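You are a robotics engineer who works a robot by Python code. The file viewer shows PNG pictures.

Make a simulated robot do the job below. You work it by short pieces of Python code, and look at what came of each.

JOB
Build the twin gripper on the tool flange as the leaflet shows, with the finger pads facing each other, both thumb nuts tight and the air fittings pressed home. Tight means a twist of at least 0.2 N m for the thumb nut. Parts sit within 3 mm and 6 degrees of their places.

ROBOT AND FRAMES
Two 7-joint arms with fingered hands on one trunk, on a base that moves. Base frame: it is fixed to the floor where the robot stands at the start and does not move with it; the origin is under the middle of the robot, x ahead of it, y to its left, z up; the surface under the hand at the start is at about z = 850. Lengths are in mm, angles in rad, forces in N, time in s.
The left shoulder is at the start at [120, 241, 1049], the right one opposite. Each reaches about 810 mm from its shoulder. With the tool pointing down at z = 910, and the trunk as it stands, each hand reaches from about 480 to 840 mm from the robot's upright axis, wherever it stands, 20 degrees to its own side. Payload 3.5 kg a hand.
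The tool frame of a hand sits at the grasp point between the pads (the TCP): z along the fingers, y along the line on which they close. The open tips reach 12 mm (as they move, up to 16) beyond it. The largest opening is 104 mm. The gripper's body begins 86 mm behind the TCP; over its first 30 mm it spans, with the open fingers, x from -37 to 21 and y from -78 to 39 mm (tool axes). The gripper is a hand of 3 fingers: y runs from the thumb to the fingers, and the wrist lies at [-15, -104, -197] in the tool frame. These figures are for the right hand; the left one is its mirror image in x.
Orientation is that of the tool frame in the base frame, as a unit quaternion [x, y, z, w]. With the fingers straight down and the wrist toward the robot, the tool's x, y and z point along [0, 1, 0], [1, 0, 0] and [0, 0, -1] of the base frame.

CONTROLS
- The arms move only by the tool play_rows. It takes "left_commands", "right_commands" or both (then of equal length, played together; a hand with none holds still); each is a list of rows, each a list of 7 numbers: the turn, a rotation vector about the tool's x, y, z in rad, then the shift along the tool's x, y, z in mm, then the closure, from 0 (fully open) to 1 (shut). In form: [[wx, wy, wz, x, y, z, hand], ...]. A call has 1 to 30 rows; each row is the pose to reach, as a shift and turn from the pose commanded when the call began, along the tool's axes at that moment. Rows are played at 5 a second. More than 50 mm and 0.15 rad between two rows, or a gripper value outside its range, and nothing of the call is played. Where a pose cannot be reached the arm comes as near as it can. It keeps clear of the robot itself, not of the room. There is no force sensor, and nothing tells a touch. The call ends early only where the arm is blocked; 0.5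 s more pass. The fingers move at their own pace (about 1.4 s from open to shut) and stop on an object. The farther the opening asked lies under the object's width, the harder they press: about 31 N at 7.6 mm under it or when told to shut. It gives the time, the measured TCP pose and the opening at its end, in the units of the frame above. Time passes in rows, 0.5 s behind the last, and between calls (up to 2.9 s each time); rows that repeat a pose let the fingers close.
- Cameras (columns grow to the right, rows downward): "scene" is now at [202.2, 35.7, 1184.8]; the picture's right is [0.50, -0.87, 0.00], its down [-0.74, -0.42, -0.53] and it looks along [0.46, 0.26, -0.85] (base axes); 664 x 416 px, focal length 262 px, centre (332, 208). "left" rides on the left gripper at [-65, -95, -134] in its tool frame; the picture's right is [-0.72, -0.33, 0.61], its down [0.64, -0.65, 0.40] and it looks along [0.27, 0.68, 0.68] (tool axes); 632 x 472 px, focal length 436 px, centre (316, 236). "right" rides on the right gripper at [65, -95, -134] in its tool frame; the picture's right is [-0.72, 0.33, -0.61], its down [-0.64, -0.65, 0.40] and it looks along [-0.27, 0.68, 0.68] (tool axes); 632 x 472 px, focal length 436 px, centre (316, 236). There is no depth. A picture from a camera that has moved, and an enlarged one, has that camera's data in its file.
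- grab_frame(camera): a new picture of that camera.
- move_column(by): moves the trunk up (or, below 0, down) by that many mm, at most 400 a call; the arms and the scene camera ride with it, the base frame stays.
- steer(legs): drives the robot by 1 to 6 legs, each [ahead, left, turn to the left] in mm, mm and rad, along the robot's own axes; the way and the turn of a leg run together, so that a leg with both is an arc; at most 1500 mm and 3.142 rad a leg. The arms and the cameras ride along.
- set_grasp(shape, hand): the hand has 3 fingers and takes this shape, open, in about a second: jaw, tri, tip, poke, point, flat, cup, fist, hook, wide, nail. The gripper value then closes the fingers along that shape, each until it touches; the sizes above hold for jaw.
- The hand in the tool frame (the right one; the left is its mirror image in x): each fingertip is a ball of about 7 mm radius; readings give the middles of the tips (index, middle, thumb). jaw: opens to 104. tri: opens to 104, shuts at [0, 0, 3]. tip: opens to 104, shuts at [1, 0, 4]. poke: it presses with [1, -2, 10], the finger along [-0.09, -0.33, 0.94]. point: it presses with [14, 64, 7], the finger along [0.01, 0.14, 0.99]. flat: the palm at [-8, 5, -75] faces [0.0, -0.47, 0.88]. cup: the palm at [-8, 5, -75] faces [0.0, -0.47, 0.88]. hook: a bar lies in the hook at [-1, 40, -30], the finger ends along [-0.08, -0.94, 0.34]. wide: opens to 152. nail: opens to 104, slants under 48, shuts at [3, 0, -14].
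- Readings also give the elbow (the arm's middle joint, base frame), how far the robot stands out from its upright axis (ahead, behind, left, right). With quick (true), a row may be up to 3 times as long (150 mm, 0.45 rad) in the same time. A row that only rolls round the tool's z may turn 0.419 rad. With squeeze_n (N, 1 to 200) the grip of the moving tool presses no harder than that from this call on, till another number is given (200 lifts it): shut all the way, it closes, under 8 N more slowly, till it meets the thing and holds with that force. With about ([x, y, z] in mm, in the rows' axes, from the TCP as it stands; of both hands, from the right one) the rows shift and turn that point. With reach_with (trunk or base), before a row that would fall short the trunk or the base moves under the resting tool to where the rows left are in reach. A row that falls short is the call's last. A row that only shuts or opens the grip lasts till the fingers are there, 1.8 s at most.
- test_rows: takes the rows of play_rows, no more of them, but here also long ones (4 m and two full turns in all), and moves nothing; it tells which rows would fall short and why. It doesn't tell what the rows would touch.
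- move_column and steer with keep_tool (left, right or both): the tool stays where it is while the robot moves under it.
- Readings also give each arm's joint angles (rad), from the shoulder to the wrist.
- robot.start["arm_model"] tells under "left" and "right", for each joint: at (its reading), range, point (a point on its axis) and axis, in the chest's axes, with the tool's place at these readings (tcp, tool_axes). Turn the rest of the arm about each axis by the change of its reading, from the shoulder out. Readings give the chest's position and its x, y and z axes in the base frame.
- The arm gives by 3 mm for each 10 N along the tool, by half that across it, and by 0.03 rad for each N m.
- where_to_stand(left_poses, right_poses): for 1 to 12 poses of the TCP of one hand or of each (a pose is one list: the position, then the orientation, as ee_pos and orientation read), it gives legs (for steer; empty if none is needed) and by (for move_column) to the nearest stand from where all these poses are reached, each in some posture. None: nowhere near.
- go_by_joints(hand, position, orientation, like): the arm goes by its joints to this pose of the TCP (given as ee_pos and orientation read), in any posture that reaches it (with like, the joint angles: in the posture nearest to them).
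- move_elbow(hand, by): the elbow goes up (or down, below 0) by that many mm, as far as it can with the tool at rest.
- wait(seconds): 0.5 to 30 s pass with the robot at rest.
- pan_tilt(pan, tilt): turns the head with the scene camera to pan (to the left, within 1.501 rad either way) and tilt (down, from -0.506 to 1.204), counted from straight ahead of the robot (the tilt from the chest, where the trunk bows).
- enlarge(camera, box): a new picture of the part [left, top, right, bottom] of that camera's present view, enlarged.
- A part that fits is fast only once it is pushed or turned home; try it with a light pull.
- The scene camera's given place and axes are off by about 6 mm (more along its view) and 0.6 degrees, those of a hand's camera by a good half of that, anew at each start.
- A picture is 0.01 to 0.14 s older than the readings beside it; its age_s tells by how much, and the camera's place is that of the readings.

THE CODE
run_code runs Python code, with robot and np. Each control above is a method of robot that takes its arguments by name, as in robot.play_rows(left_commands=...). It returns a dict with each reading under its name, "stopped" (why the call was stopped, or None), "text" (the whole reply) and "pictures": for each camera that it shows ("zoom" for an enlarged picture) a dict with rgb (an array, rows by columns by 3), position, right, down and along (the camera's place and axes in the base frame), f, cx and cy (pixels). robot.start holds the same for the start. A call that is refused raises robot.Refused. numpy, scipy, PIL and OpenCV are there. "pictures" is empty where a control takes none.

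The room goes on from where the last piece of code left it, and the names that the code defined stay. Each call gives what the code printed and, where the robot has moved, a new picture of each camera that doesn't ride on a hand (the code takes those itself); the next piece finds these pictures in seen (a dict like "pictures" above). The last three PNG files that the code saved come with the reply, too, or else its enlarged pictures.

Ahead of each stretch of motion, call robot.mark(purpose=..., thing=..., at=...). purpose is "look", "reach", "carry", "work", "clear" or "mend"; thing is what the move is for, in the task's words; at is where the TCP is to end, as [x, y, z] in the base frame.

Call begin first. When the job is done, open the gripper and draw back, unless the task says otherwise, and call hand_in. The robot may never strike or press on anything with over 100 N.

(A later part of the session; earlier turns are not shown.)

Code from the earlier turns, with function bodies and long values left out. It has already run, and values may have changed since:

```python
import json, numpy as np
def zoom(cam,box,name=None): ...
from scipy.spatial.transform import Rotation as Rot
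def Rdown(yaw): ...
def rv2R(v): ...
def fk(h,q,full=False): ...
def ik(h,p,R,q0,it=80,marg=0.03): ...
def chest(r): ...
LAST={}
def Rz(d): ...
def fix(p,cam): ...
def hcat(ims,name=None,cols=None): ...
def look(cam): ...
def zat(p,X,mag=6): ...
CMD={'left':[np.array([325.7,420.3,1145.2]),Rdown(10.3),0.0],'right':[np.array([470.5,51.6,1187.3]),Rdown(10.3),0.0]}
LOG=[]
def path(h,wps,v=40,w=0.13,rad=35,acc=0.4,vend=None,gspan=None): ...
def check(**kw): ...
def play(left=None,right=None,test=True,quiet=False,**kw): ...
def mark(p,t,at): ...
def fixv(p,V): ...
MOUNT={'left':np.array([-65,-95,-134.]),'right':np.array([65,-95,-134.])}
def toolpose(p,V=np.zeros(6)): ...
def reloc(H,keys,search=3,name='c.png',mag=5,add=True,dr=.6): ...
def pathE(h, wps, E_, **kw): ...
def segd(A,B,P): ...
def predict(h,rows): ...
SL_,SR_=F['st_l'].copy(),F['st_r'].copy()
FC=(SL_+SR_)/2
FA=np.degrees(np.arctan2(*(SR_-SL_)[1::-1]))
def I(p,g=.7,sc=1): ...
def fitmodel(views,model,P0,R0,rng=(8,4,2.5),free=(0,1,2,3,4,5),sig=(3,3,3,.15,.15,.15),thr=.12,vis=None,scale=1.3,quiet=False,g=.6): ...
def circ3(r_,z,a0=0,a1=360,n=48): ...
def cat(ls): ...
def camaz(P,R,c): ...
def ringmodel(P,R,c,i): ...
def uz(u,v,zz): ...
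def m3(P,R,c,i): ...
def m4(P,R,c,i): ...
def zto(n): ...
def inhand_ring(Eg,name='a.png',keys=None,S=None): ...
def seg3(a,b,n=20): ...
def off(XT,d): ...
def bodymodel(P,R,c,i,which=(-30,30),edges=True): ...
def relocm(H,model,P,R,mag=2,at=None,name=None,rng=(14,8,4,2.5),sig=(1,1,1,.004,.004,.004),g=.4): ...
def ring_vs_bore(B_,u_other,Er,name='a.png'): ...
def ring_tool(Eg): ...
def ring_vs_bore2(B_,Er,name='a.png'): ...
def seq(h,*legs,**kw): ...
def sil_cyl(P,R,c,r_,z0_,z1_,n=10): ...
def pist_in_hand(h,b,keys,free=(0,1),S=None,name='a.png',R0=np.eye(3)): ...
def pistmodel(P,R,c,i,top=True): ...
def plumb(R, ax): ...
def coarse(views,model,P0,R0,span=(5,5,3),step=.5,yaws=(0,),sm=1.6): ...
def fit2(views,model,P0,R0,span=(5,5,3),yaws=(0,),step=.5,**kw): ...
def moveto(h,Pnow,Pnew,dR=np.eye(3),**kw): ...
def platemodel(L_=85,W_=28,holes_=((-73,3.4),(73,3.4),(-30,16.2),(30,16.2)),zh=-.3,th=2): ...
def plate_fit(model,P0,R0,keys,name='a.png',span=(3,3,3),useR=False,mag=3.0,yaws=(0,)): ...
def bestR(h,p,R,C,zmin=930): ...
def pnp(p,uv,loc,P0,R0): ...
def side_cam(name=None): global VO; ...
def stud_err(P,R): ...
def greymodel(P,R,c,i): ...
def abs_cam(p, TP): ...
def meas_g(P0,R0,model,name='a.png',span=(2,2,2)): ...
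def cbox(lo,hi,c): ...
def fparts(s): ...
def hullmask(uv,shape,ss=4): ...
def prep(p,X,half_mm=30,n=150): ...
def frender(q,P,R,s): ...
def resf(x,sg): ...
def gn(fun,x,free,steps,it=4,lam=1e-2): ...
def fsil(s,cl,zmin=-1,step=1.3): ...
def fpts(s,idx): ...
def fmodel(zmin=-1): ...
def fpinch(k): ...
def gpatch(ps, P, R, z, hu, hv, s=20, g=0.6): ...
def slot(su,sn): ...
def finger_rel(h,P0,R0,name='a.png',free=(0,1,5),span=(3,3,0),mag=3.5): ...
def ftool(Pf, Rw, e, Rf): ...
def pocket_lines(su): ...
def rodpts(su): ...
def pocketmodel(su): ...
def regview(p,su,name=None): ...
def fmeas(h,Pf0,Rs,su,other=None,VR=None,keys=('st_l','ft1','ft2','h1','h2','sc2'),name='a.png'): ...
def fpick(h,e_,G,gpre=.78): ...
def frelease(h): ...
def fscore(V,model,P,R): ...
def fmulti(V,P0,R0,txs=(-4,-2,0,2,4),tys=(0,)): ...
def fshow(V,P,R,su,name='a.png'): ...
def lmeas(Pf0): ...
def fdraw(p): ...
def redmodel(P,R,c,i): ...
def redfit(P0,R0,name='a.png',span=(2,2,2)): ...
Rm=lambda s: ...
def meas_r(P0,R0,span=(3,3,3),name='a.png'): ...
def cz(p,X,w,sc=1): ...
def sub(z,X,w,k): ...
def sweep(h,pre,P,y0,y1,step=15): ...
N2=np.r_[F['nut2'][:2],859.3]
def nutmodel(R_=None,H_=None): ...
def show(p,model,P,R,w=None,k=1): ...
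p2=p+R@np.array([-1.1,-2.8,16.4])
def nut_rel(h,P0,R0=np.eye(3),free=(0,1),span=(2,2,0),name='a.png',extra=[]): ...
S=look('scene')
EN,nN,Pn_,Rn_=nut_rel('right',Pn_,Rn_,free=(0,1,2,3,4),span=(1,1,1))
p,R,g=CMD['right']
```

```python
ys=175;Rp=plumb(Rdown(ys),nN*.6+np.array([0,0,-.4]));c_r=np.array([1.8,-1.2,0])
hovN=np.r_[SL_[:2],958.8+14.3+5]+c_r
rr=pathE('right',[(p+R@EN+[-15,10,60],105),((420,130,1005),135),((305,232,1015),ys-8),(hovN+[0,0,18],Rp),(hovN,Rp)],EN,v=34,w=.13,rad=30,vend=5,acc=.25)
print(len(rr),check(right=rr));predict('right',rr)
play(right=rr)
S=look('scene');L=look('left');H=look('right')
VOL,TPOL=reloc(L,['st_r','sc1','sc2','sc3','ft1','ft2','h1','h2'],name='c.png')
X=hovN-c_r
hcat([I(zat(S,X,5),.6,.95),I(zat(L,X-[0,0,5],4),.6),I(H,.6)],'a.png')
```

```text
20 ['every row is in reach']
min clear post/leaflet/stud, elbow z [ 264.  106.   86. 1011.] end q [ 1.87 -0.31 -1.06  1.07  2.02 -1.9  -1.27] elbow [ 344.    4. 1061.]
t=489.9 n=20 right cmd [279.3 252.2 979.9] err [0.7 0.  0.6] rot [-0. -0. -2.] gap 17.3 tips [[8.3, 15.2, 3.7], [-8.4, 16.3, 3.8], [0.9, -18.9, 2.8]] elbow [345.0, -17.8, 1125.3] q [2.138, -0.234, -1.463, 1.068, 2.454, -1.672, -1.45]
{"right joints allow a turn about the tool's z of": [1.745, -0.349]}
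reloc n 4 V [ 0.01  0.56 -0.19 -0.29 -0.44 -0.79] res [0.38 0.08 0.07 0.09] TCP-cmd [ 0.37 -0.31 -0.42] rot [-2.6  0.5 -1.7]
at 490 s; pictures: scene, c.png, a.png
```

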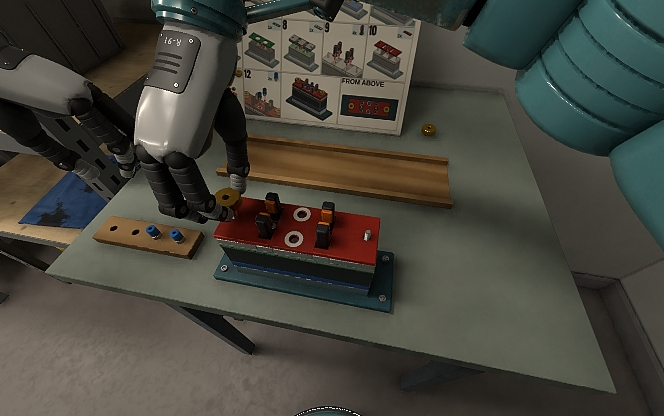

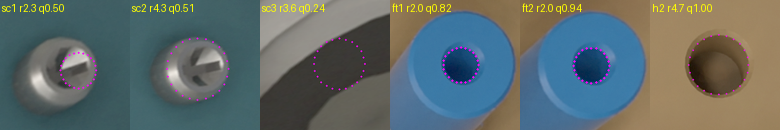

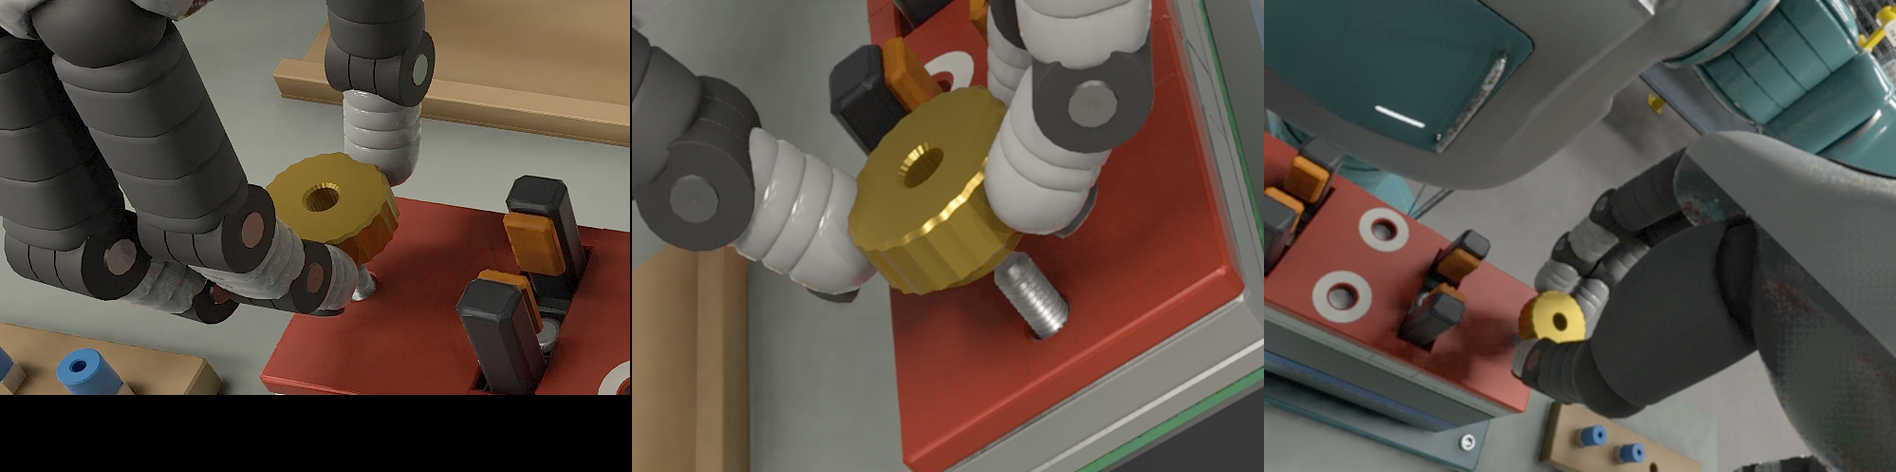

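```python
def studmodel(top=True):
    def m(P,R,c,i):
        cl=R.T@(c-P);az=np.arctan2(cl[1],cl[0]);Ls=[circ3(2.05,0,n=14)] if top else []
        for s in(-1,1):
            x,y=2.9*np.cos(az+s*np.pi/2),2.9*np.sin(az+s*np.pi/2);Ls.append(seg3([x,y,-1.6],[x,y,-10],14))
        return cat(Ls)
    return m
# register the left camera on the cover and the stud
PRED,RRED=fitmodel([zat(S,np.r_[FC[:2],947.4],2.6)],redmodel,np.r_[286,181.8,947.3],Rz(FA),free=(0,1,5),rng=(4,2.5,2))
def regcam(p,model,P0,R0,free=(0,1,2,3,4,5),**kw):
    P,R=fitmodel([p],model,P0,R0,free=free,sig=(1.5,1.5,1.5,.008,.008,.008),**kw);dR=R0@R.T
    return (dR,P0-dR@P)
def appc(p,T):
    q=dict(p);q.update(position=T[0]@p['position']+T[1],right=T[0]@p['right'],down=T[0]@p['down'],along=T[0]@p['along']);return q
zl=fixv(zat(L,X-[0,0,10],3),VOL)
def redleft(P,R,c,i):
    Ls=[seg3([-80,-27.8,-5.7],[-35,-27.8,-5.7],20),seg3([-80,27.8,-.3],[-45,27.8,-.3],16),seg3([-84.8,-24,-5.7],[-84.8,24,-5.7],20)]
    a,b=studmodel()(np.zeros(3),np.eye(3),R.T@(c-SL_),0);Ls.append((a+RRED.T@(SL_-PRED),b));return cat(Ls)
TL=regcam(zl,redleft,PRED,RRED,rng=(10,6,3),vis='b.png')
VR,TP=reloc(H,['ft1','ft2','h1','h2','sc2','sc1','st_r'],name=None)
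vs=[zat(S,X,6),appc(zl,TL),fixv(zat(H,X,3),VR)]
Pn_,Rn_=fit2(vs,nutmodel(),X,np.eye(3),span=(3,3,2),free=(0,1,2,3,4),vis='a.png',scale=1.,sig=(3,3,3,.1,.1,.1))
print('top-stud',(Pn_-SL_).round(2),'base-stud',(Pn_-14.3*Rn_[:,2]-SL_).round(2),'axis',Rn_[:,2].round(3),'in tool',(TP[1].T@(Pn_-TP[0])).round(2))
```

```text
fit P [285.85 181.89 947.3 ] d [-0.15  0.09  0.  ] rot deg [ 0.    0.   -0.04] inl [0.73]
fit P [288.81 177.11 944.14] d [ 2.96 -4.79 -3.16] rot deg [ 0.   -0.34  0.54] inl [0.79]
reloc n 4 V [ 0.82 -0.92  2.74  0.29 -0.02  0.34] res [0.06 0.29 0.21 0.05] TCP-cmd [-1.45  0.41  0.18] rot [-2.4 -1.7 -2.5]
fit P [279.3  253.13 979.42] d [0.   0.03 0.32] rot deg [-2.72  0.03  0.  ] inl [0.6, 0.57, 0.75]
top-stud [ 1.   -0.97 20.56] base-stud [ 1.   -1.65  6.28] axis [0.001 0.048 0.999] in tool [-0.67 -1.4   0.6 ]
at 490 s; pictures: b.png, a.png
```

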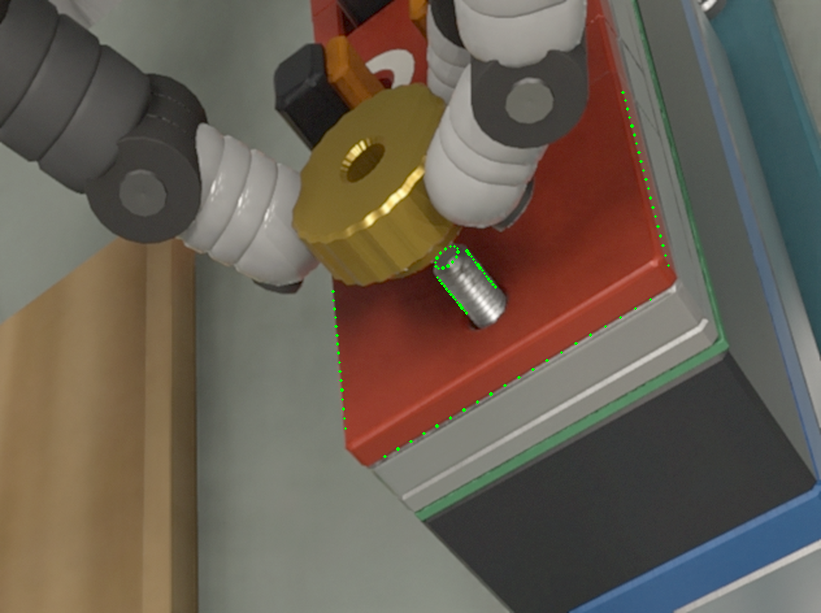

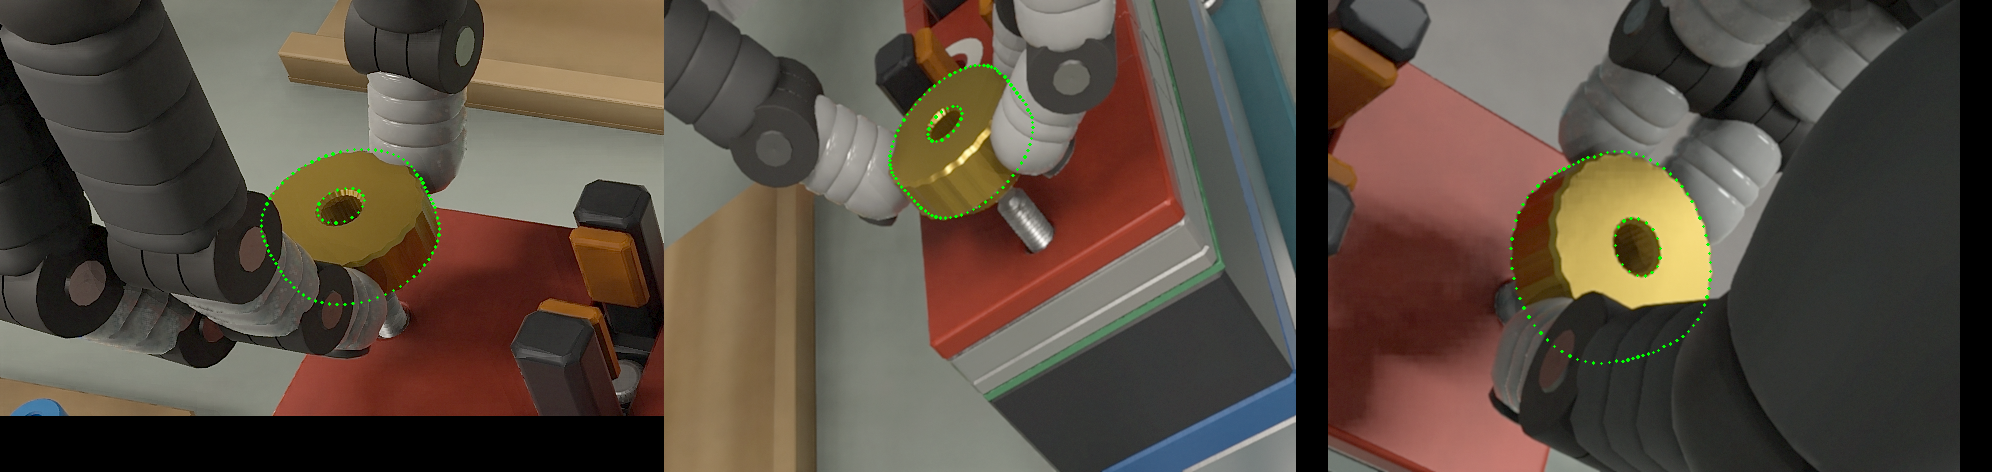

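```python
def onplane(p,uv,P0,n):
    d=p['along']+p['right']*(uv[0]-p['cx'])/p['f']+p['down']*(uv[1]-p['cy'])/p['f'];return p['position']+d*((P0-p['position'])@n)/(d@n)
for nm,uv,xt in(('thumb IP cap',(109,148),-8),('thumb IP outer',(75,175),-8),('thumb nail',(215,222),0),('middle DIP cap',(407,76),-16)):
    W=onplane(vs[1],uv,TP[0]+TP[1][:,0]*xt,TP[1][:,0]);print(nm,(TP[1].T@(W-TP[0])).round(1))
for nm,uv,xt in(('thumb IP cap',(464,45),8.5),('index DIP cap',(332,308),16),('index PIP cap',(253,248),17)):
    W=onplane(vs[0],uv,TP[0]+TP[1][:,0]*xt,TP[1][:,0]);print(nm,(TP[1].T@(W-TP[0])).round(1))
dR=rv2R(np.array([.035,0,0]));B0=Pn_-14.3*Rn_[:,2]
play(right=moveto('right',B0,SL_+[0,0,1.2],dR,v=2.5,w=.02))
def nmeas(X,R0=np.eye(3),free=(0,1,2,3,4),span=(2,2,2),SS=None,useL=True,keys=('ft1','ft2','h1','h2','sc2','sc1','st_r'),name='a.png',useH=True):
    SS=SL_ if SS is None else SS
    S=look('scene');vs=[zat(S,X,6)];TP=None
    if useL: vs.append(appc(fixv(zat(look('left'),X-[0,0,8],4),VOL),TL))
    if useH:
        H=look('right');VR,TP=reloc(H,list(keys),name=None);vs.append(fixv(zat(H,X,3),VR))
    P,R=fit2(vs,nutmodel(),X,R0,span=span,free=free,vis=name,scale=1.,sig=(3,3,3,.1,.1,.1))
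    print('top-stud',(P-SS).round(2),'base-stud',(P-14.3*R[:,2]-SS).round(2),'axis',R[:,2].round(3),'in tool',None if TP is None else (TP[1].T@(P-TP[0])).round(2));return P,R,TP
Pn_,Rn_,TP=nmeas(SL_+[0,0,15.5])
```

```text
thumb IP cap [ -8.  -28.  -17.4]
thumb IP outer [ -8.  -38.  -16.4]
thumb nail [  0.  -27.3  13. ]
middle DIP cap [-16.   30.3  -4.9]
thumb IP cap [  8.5 -30.8 -13.9]
index DIP cap [16.  20.4 -5.7]
index PIP cap [ 17.   27.8 -29.1]
t=491.4 n=5 right cmd [278.3 253.3 974.8] err [-0.7  0.5  0.7] rot [-3. -0. -4.] gap 16.3 tips [[8.0, 15.7, 3.6], [-9.5, 15.3, 3.8], [2.0, -18.7, 2.9]] elbow [350.5, -22.6, 1125.7] q [2.145, -0.206, -1.478, 1.121, 2.468, -1.618, -1.463]
{"right joints allow a turn about the tool's z of": [1.745, -0.349]}
reloc n 3 V [-0.38 -1.32  1.49  0.41 -0.19  0.19] res [0.21 0.16 0.02] TCP-cmd [-2.37  0.08  0.43] rot [-4.1 -0.8 -3.2]
fit P [277.71 254.13 974.13] d [-0.09  0.03  0.26] rot deg [0.16 1.43 0.  ] inl [0.69, 0.69, 0.72]
top-stud [-0.59  0.03 15.26] base-stud [-0.94  0.07  0.97] axis [ 0.025 -0.003  1.   ] in tool [-0.86 -1.71  1.08]
at 491 s; pictures: scene, a.png
```

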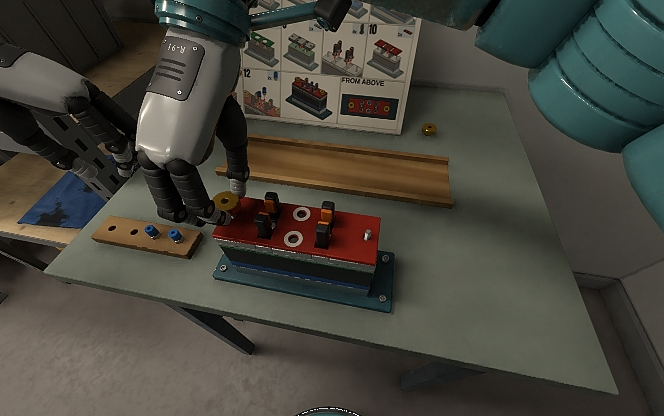

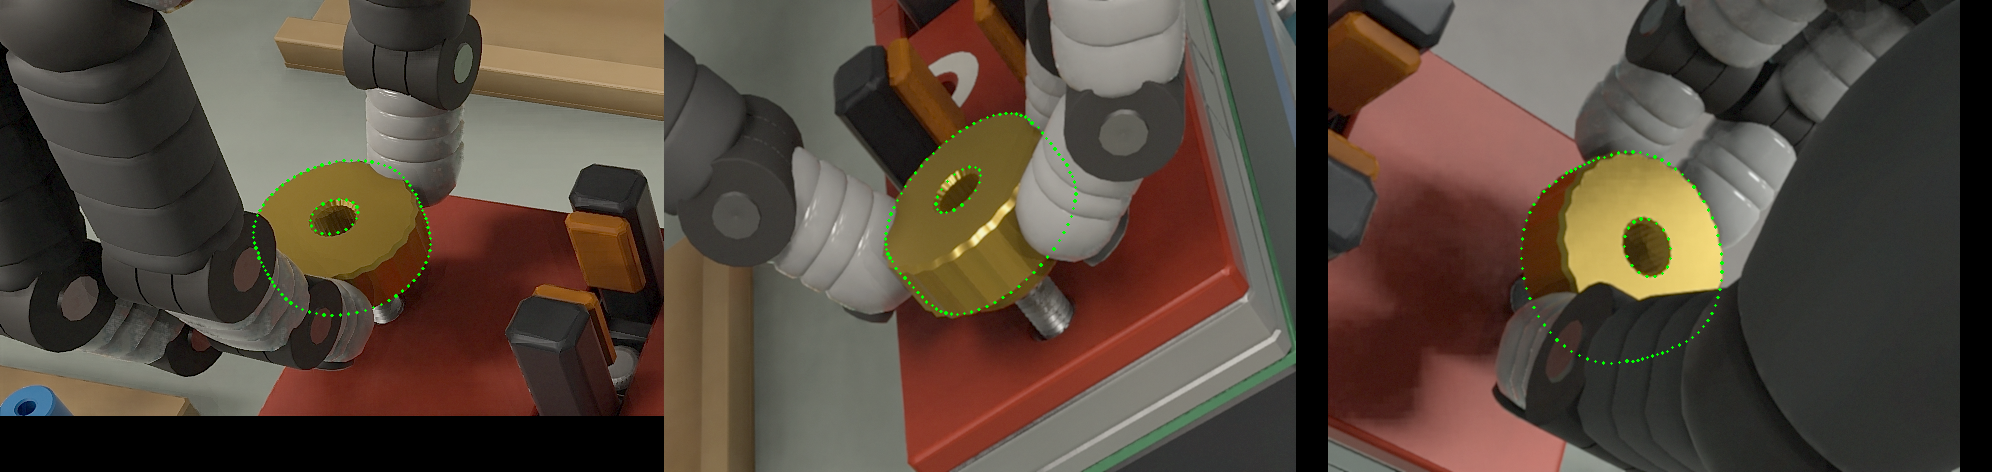

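```python
B0=Pn_-14.3*Rn_[:,2];c=CMD['right'];E_=c[1].T@(B0-c[0]);dR=rv2R(np.array([0,-.018,0]))
play(right=pathE('right',[(SL_+[0,0,.6],dR@c[1]),(SL_+[0,0,-3.2],None)],E_,v=1.5,w=.02,rad=.5))
Pn_,Rn_,TP=nmeas(SL_+[0,0,11.5],span=(2,2,3))
```

```text
t=492.6 n=6 right cmd [279.  253.2 970.6] err [0.8 1.  0.7] rot [ 2.  4. -4.] gap 16.7 tips [[8.0, 15.7, 3.6], [-9.5, 15.3, 3.8], [2.0, -18.7, 2.9]] elbow [349.5, -23.0, 1123.0] q [2.14, -0.201, -1.482, 1.136, 2.454, -1.606, -1.463]
{"right joints allow a turn about the tool's z of": [1.745, -0.349]}
reloc n 4 V [ 0.46 -1.34  0.49  0.43  0.14 -0.15] res [0.23 0.14 0.1  0.02] TCP-cmd [-2.    0.17  0.2 ] rot [-0.3  4.2 -3.4]
fit P [278.72 254.23 969.71] d [-0.08  0.13 -0.15] rot deg [-0.37  0.35  0.  ] inl [0.68, 0.57, 0.72]
top-stud [ 0.42  0.13 10.85] base-stud [ 0.33  0.04 -3.45] axis [0.006 0.006 1.   ] in tool [-0.92 -1.65  1.14]
at 493 s; pictures: scene, a.png
```

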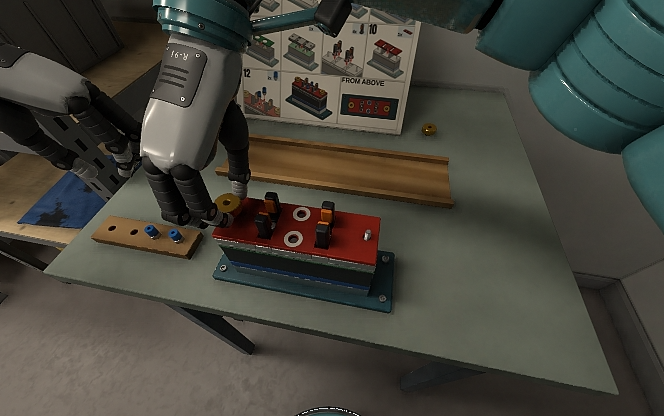

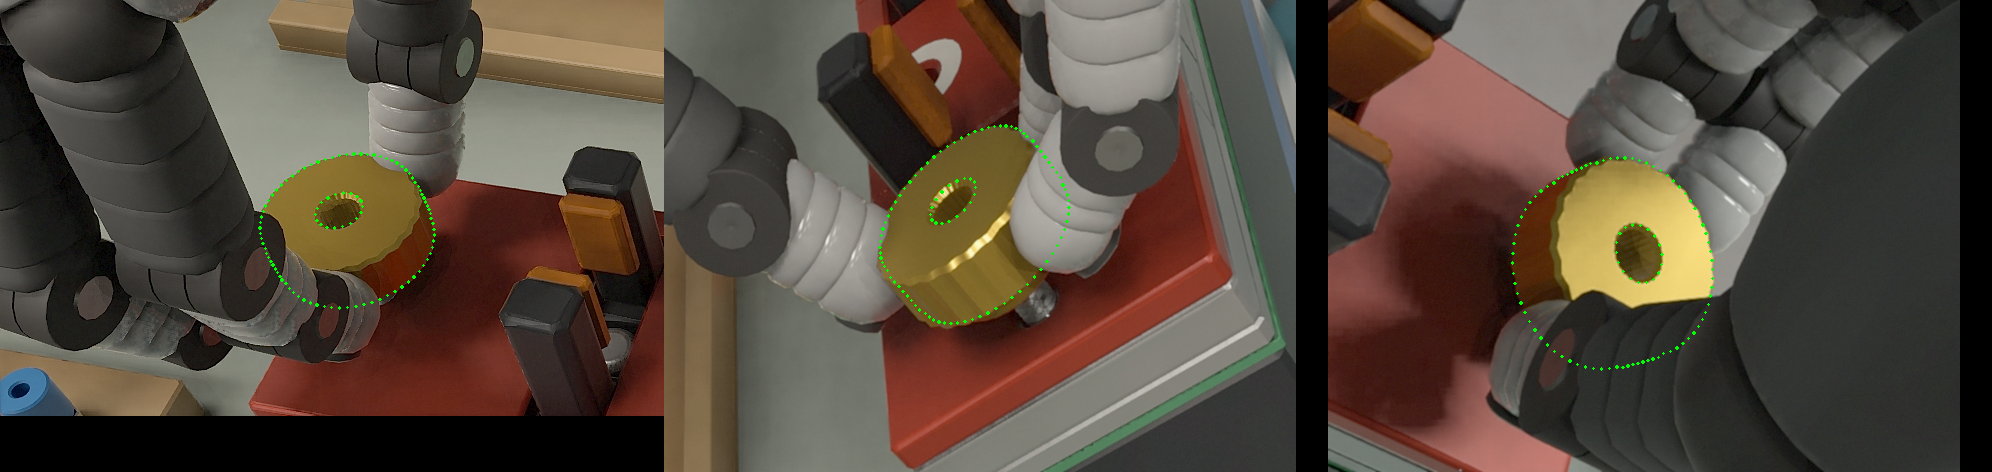

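```python
p,R,g=CMD['right']
play(right=path('right',[(p+[-.2,0,-3.2],None)],v=1.3))
Pn_,Rn_,TP=nmeas(SL_+[0,0,8.5],span=(1,1,3))
```

```text
t=493.7 n=5 right cmd [278.8 253.2 967.4] err [0.7 0.6 1.5] rot [ 1.  5. -4.] gap 17.3 tips [[8.0, 15.7, 3.6], [-9.3, 16.0, 4.0], [0.4, -19.1, 2.9]] elbow [350.6, -25.2, 1122.7] q [2.135, -0.199, -1.484, 1.143, 2.45, -1.6, -1.463]
{"right joints allow a turn about the tool's z of": [1.745, -0.349]}
reloc n 3 V [ 0.2  -3.07  1.15  0.77 -0.13 -0.33] res [0.05 0.13 0.14] TCP-cmd [-1.4  -0.39  0.55] rot [ 0.1  4.9 -1.9]
fit P [278.76 254.33 966.91] d [-0.04  0.23  0.05] rot deg [-1.89  0.47  0.  ] inl [0.57, 0.66, 0.7]
top-stud [0.46 0.23 8.05] base-stud [ 0.34 -0.24 -6.24] axis [0.008 0.033 0.999] in tool [-1.55 -1.24  1.12]
at 494 s; pictures: scene, a.png
```

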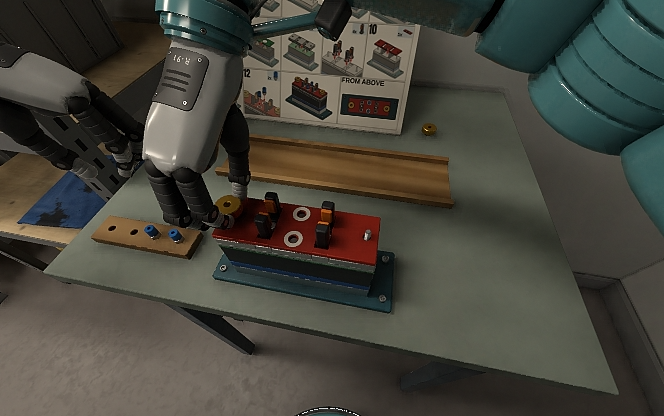

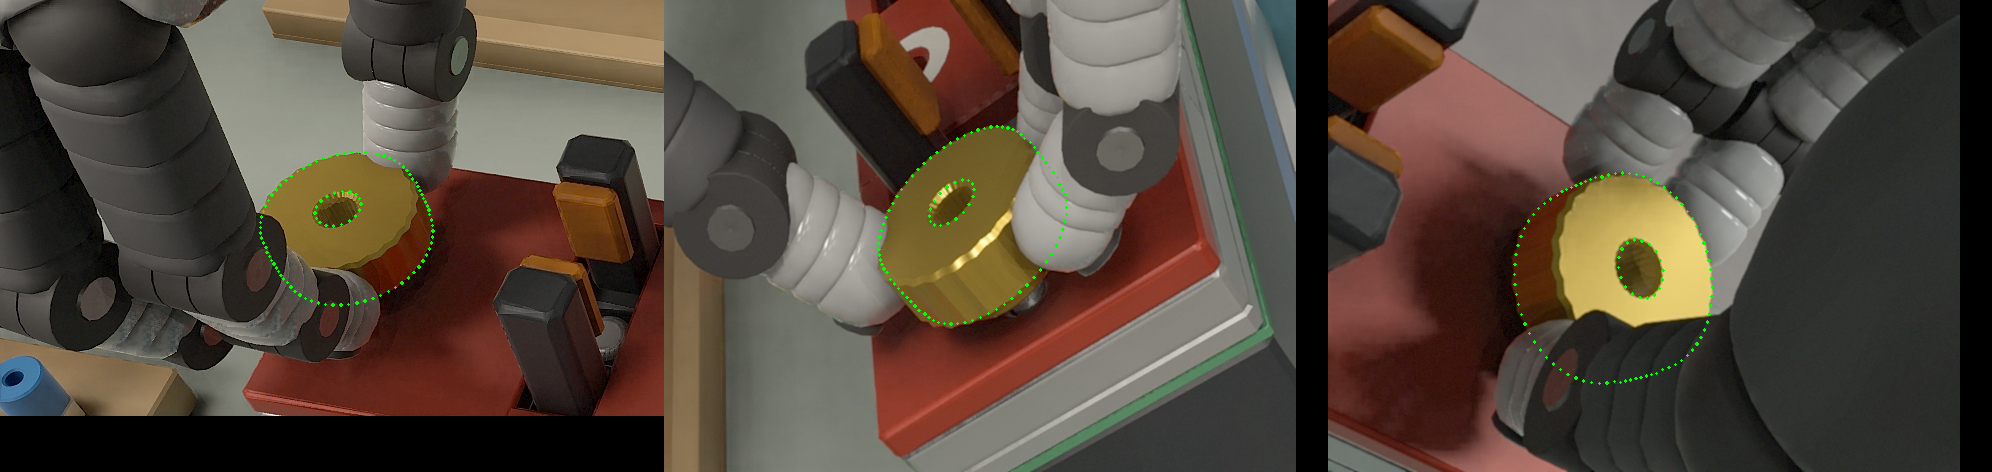

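```python
p,R,g=CMD['right']
play(right=path('right',[(p+[-.1,0,-2.6],None)],v=1.2))
Pn_,Rn_,TP=nmeas(SL_+[0,0,6.3],span=(1,1,2.5))
```

```text
t=494.9 n=5 right cmd [278.7 253.2 964.8] err [0.8 0.4 2.1] rot [ 2.  4. -4.] gap 17.4 tips [[8.0, 15.7, 3.6], [-9.1, 14.7, 4.2], [0.4, -19.1, 2.9]] elbow [351.5, -26.7, 1117.5] q [2.131, -0.197, -1.485, 1.147, 2.447, -1.597, -1.463]
{"right joints allow a turn about the tool's z of": [1.745, -0.349]}
reloc n 4 V [-0.03 -1.59  1.04  0.37 -0.01  0.09] res [0.25 0.13 0.06 0.02] TCP-cmd [-1.75 -0.35  1.73] rot [ 0.2  6.1 -3.5]
fit P [278.44 253.93 965.96] d [ 0.14  0.33 -0.2 ] rot deg [-1.67 -0.07  0.  ] inl [0.69, 0.68, 0.76]
top-stud [ 0.14 -0.17  7.1 ] base-stud [ 0.16 -0.59 -7.19] axis [-0.001  0.029  1.   ] in tool [-1.15 -1.41  0.62]
at 495 s; pictures: scene, a.png
```

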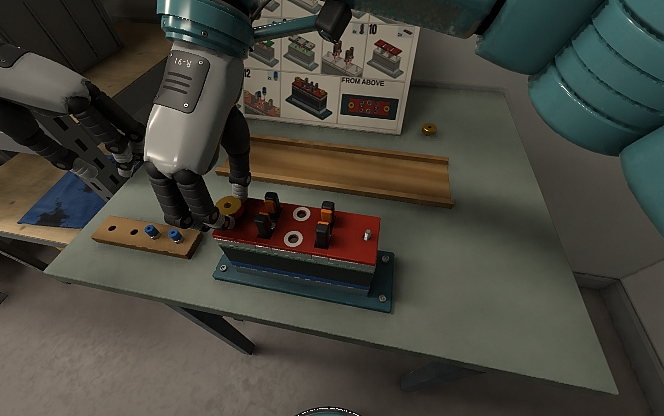

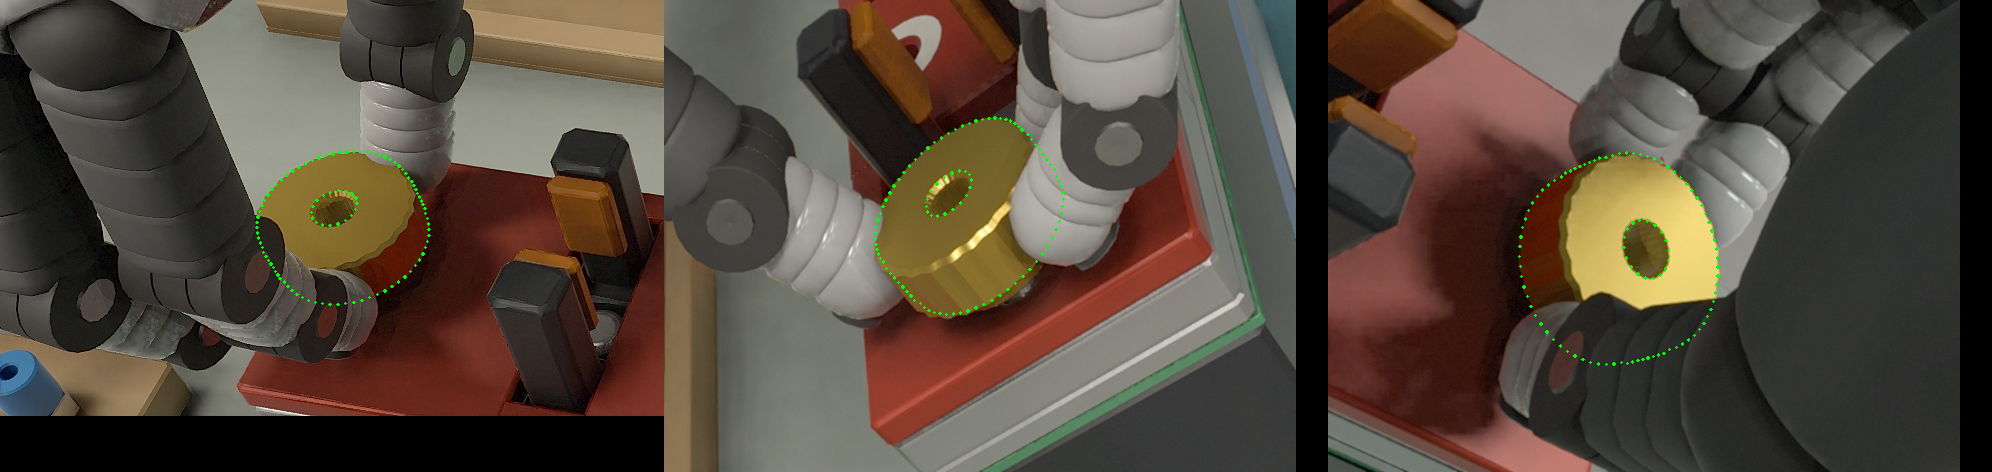

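```python
EN=np.array([-1.1,-1.4,.6]);p,R,g=CMD['right'];C0=p+R@EN;print(C0,(C0-SL_).round(2),(R@Rdown(175).T).round(3))
def cyaw(y): return np.array([np.interp(y,[0,95,175],[1.5,1.5,1.7]),np.interp(y,[0,95,175],[-1.,-1.2,0.]),0])
def turnrows(S_,y0,y1,z0,z1,g,Rrel=np.eye(3),E=None,w=.145,cf=cyaw):
    E=EN if E is None else E
    A=np.radians(abs(y1-y0));n=1
    while True:
        k=np.arange(n);st=np.minimum(np.minimum((k+1)*.4*w,(n-k)*.35*w),w)
        if st.sum()>=A: break
        n+=1
    s=np.cumsum(st)/st.sum();rows=[]
    for t in s:
        y=y0+(y1-y0)*t;R=Rdown(y)@Rrel;rows.append((np.r_[S_[:2],z0+(z1-z0)*t]+cf(y)-R@E,R,g))
    return rows
Rrel=Rdown(175).T@R
rows=turnrows(SL_,175,-5,C0[2]+.3,C0[2]-.2,1,Rrel)
print(len(rows),check(right=rows));predict('right',rows)
C=chest(LAST);q=np.array(LAST['right_joint angles'])
for p_,R_,_ in rows[::3]:
    q,ok=ik('right',C[1].T@(p_-C[0]),C[1].T@R_,q,marg=0.);_,_,P,_=fk('right',q,True);P=P@C[1].T+C[0];print(q.round(2),'elbow',P[3].round(0),'wrist',P[5].round(0),'cam',(p_+R_@MOUNT['right']).round(0))
print(S['position'],C[0])
```

```text
[280.18256526 254.2390845  964.26371982] [1.88 0.14 5.4 ] [[ 1.    -0.001 -0.001]
 [ 0.001  0.999 -0.047]
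 [ 0.001  0.047  0.999]]
24 ['right hand would fall short: row 24 (row 24: joint 2 at its end (1 is at the shoulder); short by 1.0 mm and 2.67 rad; another posture of the arm reaches the last pose; with reach_with the robot looks for a place from which the rows are in reach)']
min clear post/leaflet/stud, elbow z [ 243.  231.   70. 1122.] end q [ 2.96 -0.4  -1.85  1.61  2.08 -1.32  2.01] elbow [ 195.    2. 1276.]
[ 2.13 -0.18 -1.49  1.19  2.44 -1.55 -1.41] elbow [ 355.  -32. 1122.] wrist [ 383.  244. 1163.] cam [ 363.  169. 1096.]
[ 2.18 -0.03 -1.55  1.43  2.41 -1.23 -1.04] elbow [ 367.  -74. 1138.] wrist [ 371.  204. 1163.] cam [ 323.  143. 1096.]
[ 2.32  0.08 -1.66  1.67  2.32 -0.89 -0.59] elbow [ 361. -108. 1175.] wrist [ 343.  171. 1162.] cam [ 274.  135. 1095.]
[ 2.59  0.08 -1.85  1.85  2.22 -0.58 -0.04] elbow [ 321. -117. 1238.] wrist [ 303.  152. 1162.] cam [ 226.  147. 1095.]
[ 2.95 -0.07 -2.06  1.95  2.21 -0.36  0.54] elbow [ 234.  -91. 1301.] wrist [ 260.  151. 1162.] cam [ 187.  179. 1095.]
[ 2.93 -0.11 -1.93  1.95  1.81 -0.67  1.32] elbow [ 231.  -76. 1298.] wrist [ 220.  168. 1162.] cam [ 165.  223. 1095.]
[ 2.96 -0.22 -1.87  1.86  1.88 -0.95  1.68] elbow [ 212.  -45. 1295.] wrist [ 190.  201. 1162.] cam [ 163.  273. 1095.]
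[ 2.97 -0.36 -1.85  1.68  2.03 -1.22  1.93] elbow [ 198.  -10. 1283.] wrist [ 177.  242. 1162.] cam [ 182.  320. 1095.]
[ 147.83858404  100.07552226 1178.9976268 ] [  31.4   71.3 1048.2]
at 495 s; pictures: scene
```

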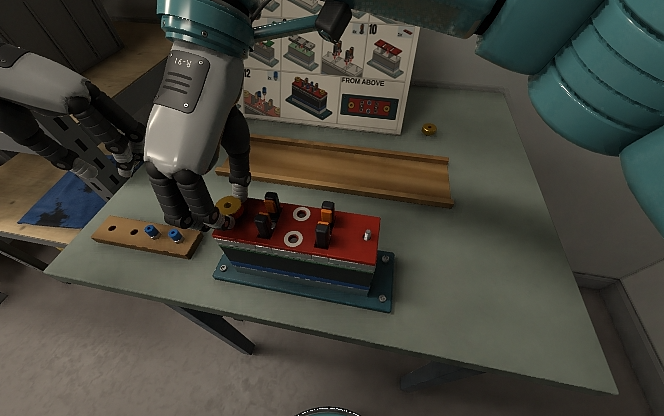

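```python
rows=turnrows(SL_,175,55,C0[2]+.2,C0[2]-.1,1,Rrel)
print(len(rows),check(right=rows))
mark('work','thumb nut',rows[-1][0])
r=play(right=rows)
S=look('scene');L=look('left');H=look('right');X=SL_+[0,0,7]
hcat([I(zat(S,X,5),.6,.95),I(zat(L,X-[0,0,5],4),.6),I(H,.6)],'a.png')
```

```text
17 ['every row is in reach']
t=498.6 n=17 right cmd [279.7 254.8 964.7] err [ 0.8 -0.1  0.9] rot [ 8. -7.  3.] gap 17.9 tips [[8.0, 15.7, 3.6], [-9.1, 14.7, 4.2], [0.5, -19.0, 3.0]] elbow [239.1, -80.8, 1295.2] q [2.92, -0.084, -1.923, 1.96, 1.796, -0.649, 1.272]
{"right joints allow a turn about the tool's z of": [0.698, -2.269]}
at 499 s; pictures: scene, a.png
```

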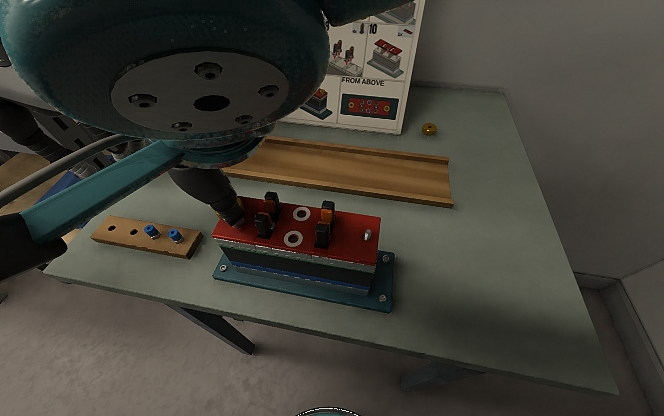

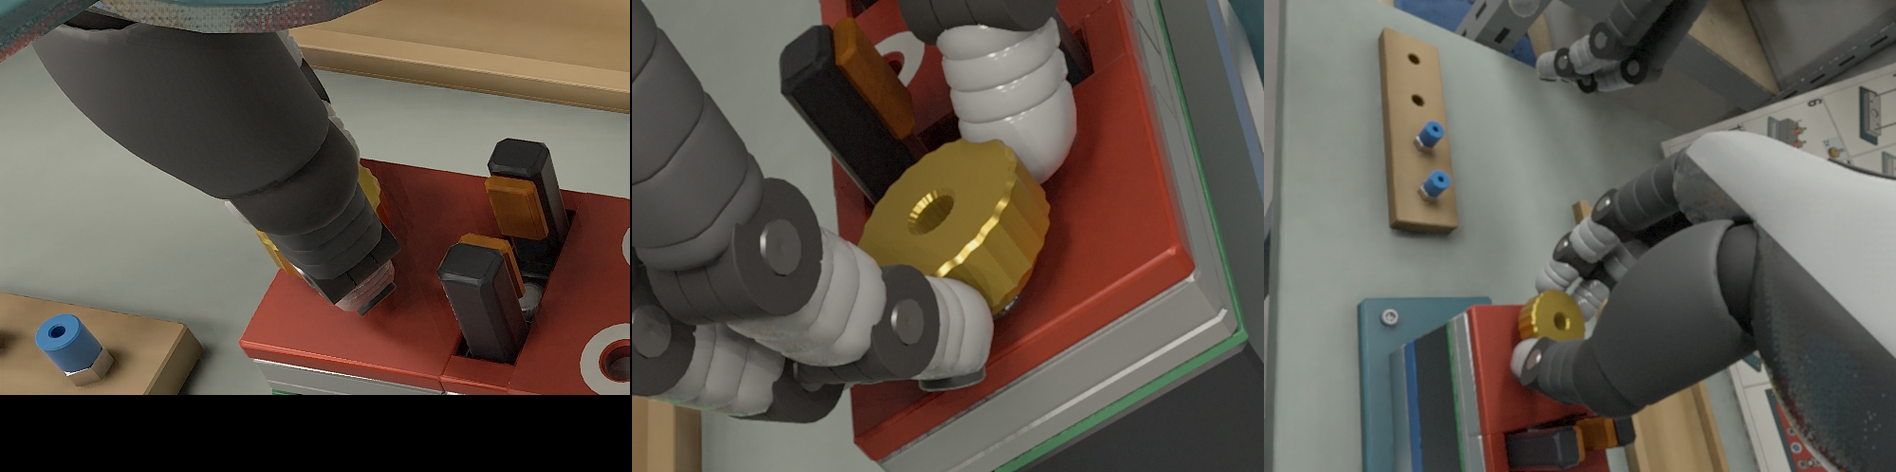

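```python
def nutz(z0,SS=None,views=('scene','left'),name='a.png',dxy=(.15,-.15)):
    SS=SL_ if SS is None else SS
    X=np.r_[SS[:2]+dxy,z0];vs=[]
    if 'scene' in views: vs.append(zat(look('scene'),X,6))
    if 'left' in views: vs.append(appc(fixv(zat(look('left'),X-[0,0,8],4),VOL),TL))
    out=[]
    for v in vs:
        P,R=fit2([v],nutmodel(),X,np.eye(3),span=(0,0,2),step=.25,free=(2,),quiet=True);out.append((P,R))
    print('nut top z',[round(P[2],2) for P,R in out])
    if name: hcat([show(v,nutmodel(),P,R,200,1.5) for v,(P,R) in zip(vs,out)],name)
    return float(np.mean([P[2] for P,R in out])),vs
nutz(965.8,views=('left',),name=None)
def backrows(S_,y0,y1,z1,gopen=.66,lift=8,cf=cyaw,h='right',E=None):
    E=EN if E is None else E
    p,R,g=CMD[h];z0=(p+R@E)[2];Rrel=Rdown(y0).T@R
    rows=turnrows(S_,y0,y1,z0,z1,gopen,np.eye(3),E,cf=cf);n=len(rows);out=[(p,R,gopen)]
    rv=Rot.from_matrix(Rrel).as_rotvec()
    for i,(p_,R_,g_) in enumerate(rows):
        t=(i+1)/n;l=lift*min(1,(i+1)/2.5,(n-1-i)/3.);R2=R_@rv2R(rv*(1-t));out.append((p_+R_@E-R2@E+[0,0,l],R2,g_))
    return out
EN=np.array([-.9,-1.3,.3])
rows=backrows(SL_,55,175,965.7-.5)
print(len(rows),check(right=rows))
r=play(right=rows,test=False)
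zN,vs=nutz(965.7)
```

```text
nut top z [np.float64(965.95)]
18 ['every row is in reach']
t=503.5 n=18 right cmd [278.6 253.3 965.5] err [-0.5  0.5 -0.1] rot [4. 4. 4.] gap 33.8 tips [[8.5, 25.1, 4.0], [-8.7, 24.2, 4.6], [-0.4, -25.5, 2.9]] elbow [349.3, -15.2, 1114.7] q [2.108, -0.239, -1.456, 1.093, 2.41, -1.662, -1.435]
{"right joints allow a turn about the tool's z of": [2.967, -0.349]}
nut top z [np.float64(965.33), np.float64(966.01)]
at 504 s; pictures: scene, a.png
```

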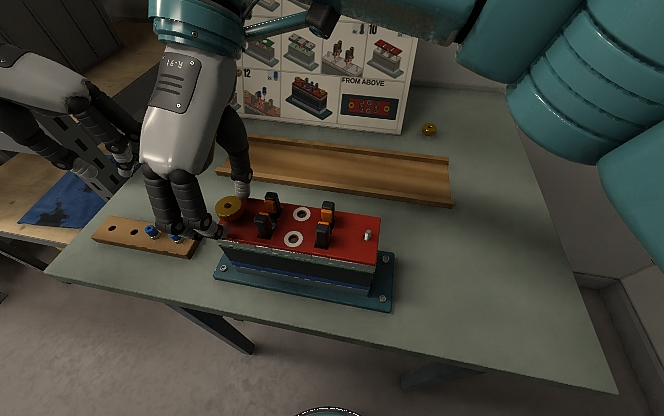

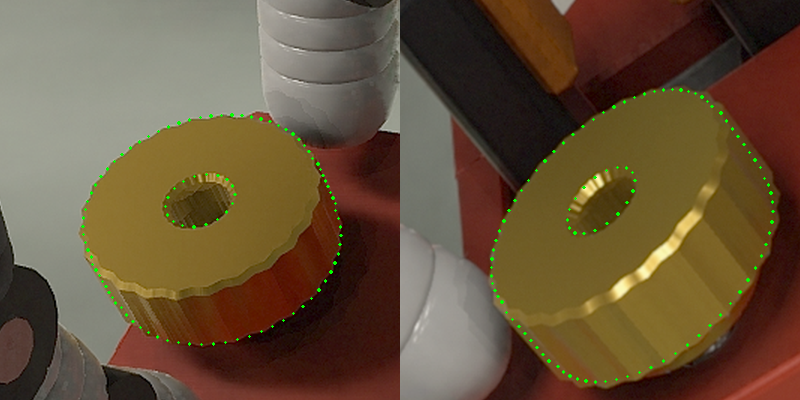

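```python
def cycle(S_,z,y0=175,y1=55,dz=.4,sq=10,pre=.6,h='right',cf=cyaw,back=True,znext=None):
    p,R,g=CMD[h];zc=(p+R@EN)[2]
    rows=[(p,R,1.)]*2+turnrows(S_,y0,y1,zc-pre*.5,zc-pre-dz,1.,cf=cf)
    play(**{h:rows},squeeze_n=sq,quiet=True)
    s=f"t={LAST['time']} gap {LAST[h+'_finger_gap']} err {LOG[-1][3].round(1)} rot {(LOG[-1][4]*1e3).round(0)} tips {LAST[h+'_fingertips']}"
    if back:
        play(**{h:backrows(S_,y1,y0,(z-dz if znext is None else znext)-.5,cf=cf,h=h)},quiet=True)
    print(s)
hist=[]
for k in range(3):
    cycle(SL_,zN)
    zN,vs=nutz(zN-.3);hist.append(vs)
```

```text
{"right joints allow a turn about the tool's z of": [0.873, -2.443]}
{"right joints allow a turn about the tool's z of": [2.967, -0.349]}
t=508.4 gap 16.6 err [-0.2  1.   0.8] rot [3. 3. 2.] tips [[8.4, 14.0, 3.8], [-8.2, 13.6, 4.4], [-0.3, -19.7, 2.8]]
nut top z [np.float64(965.3), np.float64(965.01)]
{"right joints allow a turn about the tool's z of": [0.873, -2.443]}
{"right joints allow a turn about the tool's z of": [2.967, -0.349]}
t=518.3 gap 17.7 err [-0.3  0.8  1.4] rot [-1.  4.  3.] tips [[9.6, 15.4, 4.5], [-9.1, 14.3, 3.1], [0.5, -19.7, 3.0]]
nut top z [np.float64(964.78), np.float64(964.54)]
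{"right joints allow a turn about the tool's z of": [0.873, -2.443]}
{"right joints allow a turn about the tool's z of": [2.967, -0.349]}
t=528.2 gap 17.6 err [0.4 0.  1.2] rot [1. 2. 2.] tips [[9.3, 14.2, 4.1], [-9.2, 15.3, 4.0], [0.4, -20.5, 2.9]]
nut top z [np.float64(964.43), np.float64(964.38)]
at 533 s; pictures: scene, a.png
```

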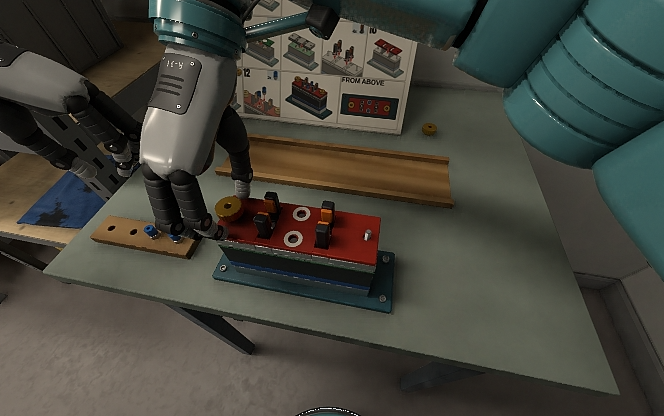

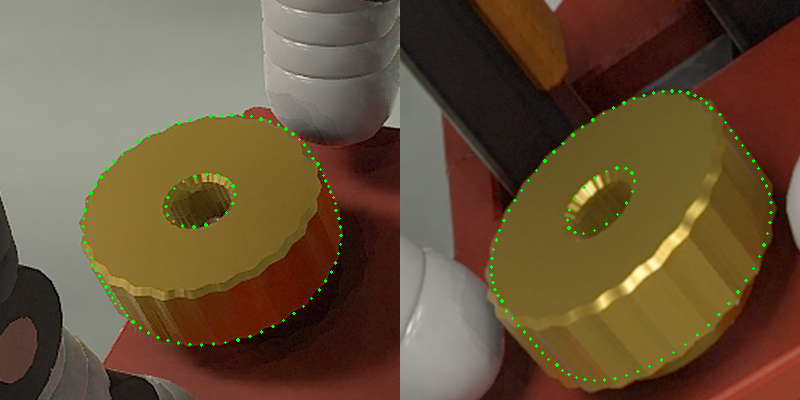

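```python
import io,contextlib
def qcycle(*a,**k):
    f=io.StringIO()
    with contextlib.redirect_stdout(f): cycle(*a,**k)
    print([l for l in f.getvalue().split('\n') if l.startswith('t=') or 'STOP' in l])
for k in range(5):
    qcycle(SL_,zN)
    z0=zN;zN,vs=nutz(zN-.3);hist.append(vs)
    if zN<962.3 or z0-zN<.08: break
```

```text
['t=538.0 gap 18.2 err [0.1 1.  1.6] rot [6. 0. 2.] tips [[9.5, 14.3, 3.8], [-8.4, 14.2, 4.4], [0.6, -19.1, 3.3]]']
nut top z [np.float64(964.17), np.float64(964.11)]
['t=547.8 gap 17.9 err [-0.3 -0.5 -0.1] rot [-1.  3.  6.] tips [[10.2, 14.5, 3.4], [-9.1, 14.9, 2.9], [0.2, -19.3, 2.4]]']
nut top z [np.float64(963.72), np.float64(963.88)]
['t=557.5 gap 15.2 err [ 0.1 -0.2  0.7] rot [ 3. -3.  6.] tips [[9.7, 13.5, 4.8], [-8.8, 14.9, 3.7], [0.1, -20.1, 2.4]]']
nut top z [np.float64(963.4), np.float64(963.42)]
['t=567.3 gap 18.2 err [-0.7  0.1  2. ] rot [ 1.  2. -0.] tips [[8.7, 14.4, 3.6], [-8.5, 14.7, 4.3], [0.6, -20.1, 2.6]]']
nut top z [np.float64(962.87), np.float64(963.26)]
['t=577.4 gap 18.5 err [0.6 1.6 1.2] rot [4. 1. 3.] tips [[8.4, 12.8, 3.7], [-9.0, 16.0, 3.3], [-1.0, -19.5, 3.1]]']
nut top z [np.float64(962.72), np.float64(962.73)]
at 582 s; pictures: scene, a.png
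```

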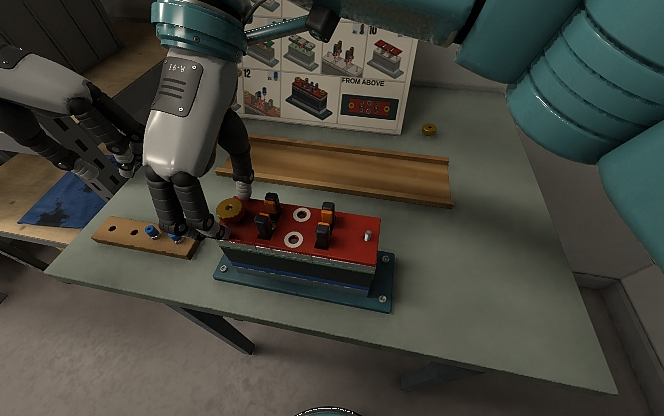

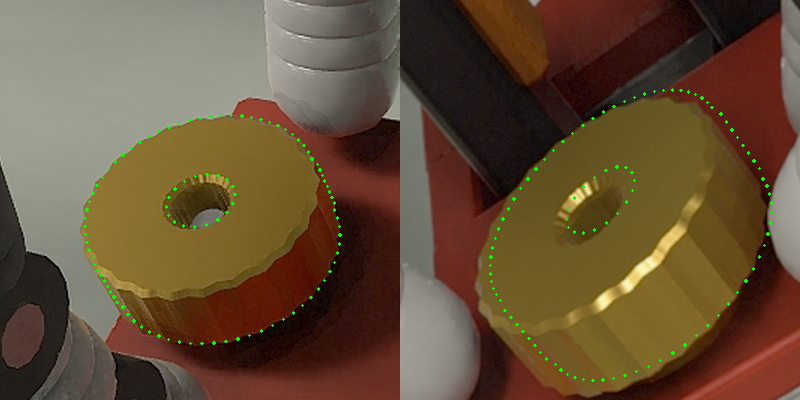

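```python
def hpic(h='right'):
    cam=h;return fix(zoom(cam,[250,255,370,345] if h=='right' else [262,255,382,345]),cam)
def stroke(S_,y0,y1,sq=10,dz=.33,pre=.4,cf=cyaw,h='right',w=.145,close=True):
    p,R,g=CMD[h];zc=(p+R@EN)[2]
    with contextlib.redirect_stdout(io.StringIO()):
        if close: play(**{h:[(p,R,1.)]*2},squeeze_n=sq,quiet=True,test=False)
        a=hpic(h);t0=LAST[h+'_fingertips']
        play(**{h:turnrows(S_,y0,y1,zc-pre*.5,zc-pre-dz,1.,cf=cf,w=w)},quiet=True,squeeze_n=sq)
    b=hpic(h)
    print(f"t={LAST['time']} gap {LAST[h+'_finger_gap']} err {LOG[-1][3].round(1)} rot {(LOG[-1][4]*1e3).round(0)} tips {t0} -> {LAST[h+'_fingertips']}");return a,b
def back(S_,y1,y0,z,cf=cyaw,h='right'):
    with contextlib.redirect_stdout(io.StringIO()): play(**{h:backrows(S_,y1,y0,z-.5,cf=cf,h=h)},quiet=True)
ims=[]
for k in range(2):
    a,b=stroke(SL_,175,55);ims+=[I(a,.6,.75),I(b,.6,.75)]
    back(SL_,55,175,zN-.33);zN,vs=nutz(zN-.3,views=('scene',),name=None);hist.append(vs)
hcat(ims,'a.png',4)
```

```text
t=587.7 gap 20.2 err [-0.1  1.1  1. ] rot [1. 4. 3.] tips [[8.2, 15.4, 4.2], [-8.5, 14.7, 3.9], [0.0, -20.1, 2.8]] -> [[9.1, 14.2, 3.4], [-8.5, 14.7, 3.9], [0.0, -20.1, 2.8]]
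nut top z [np.float64(962.54)]
t=598.0 gap 20.2 err [-0.2  1.2  1.6] rot [1. 4. 3.] tips [[9.5, 13.3, 3.5], [-8.6, 16.4, 3.3], [-0.1, -19.6, 2.5]] -> [[9.5, 13.3, 3.5], [-9.6, 15.9, 4.1], [-0.5, -19.8, 2.0]]
nut top z [np.float64(962.03)]
at 603 s; pictures: scene, a.png
```

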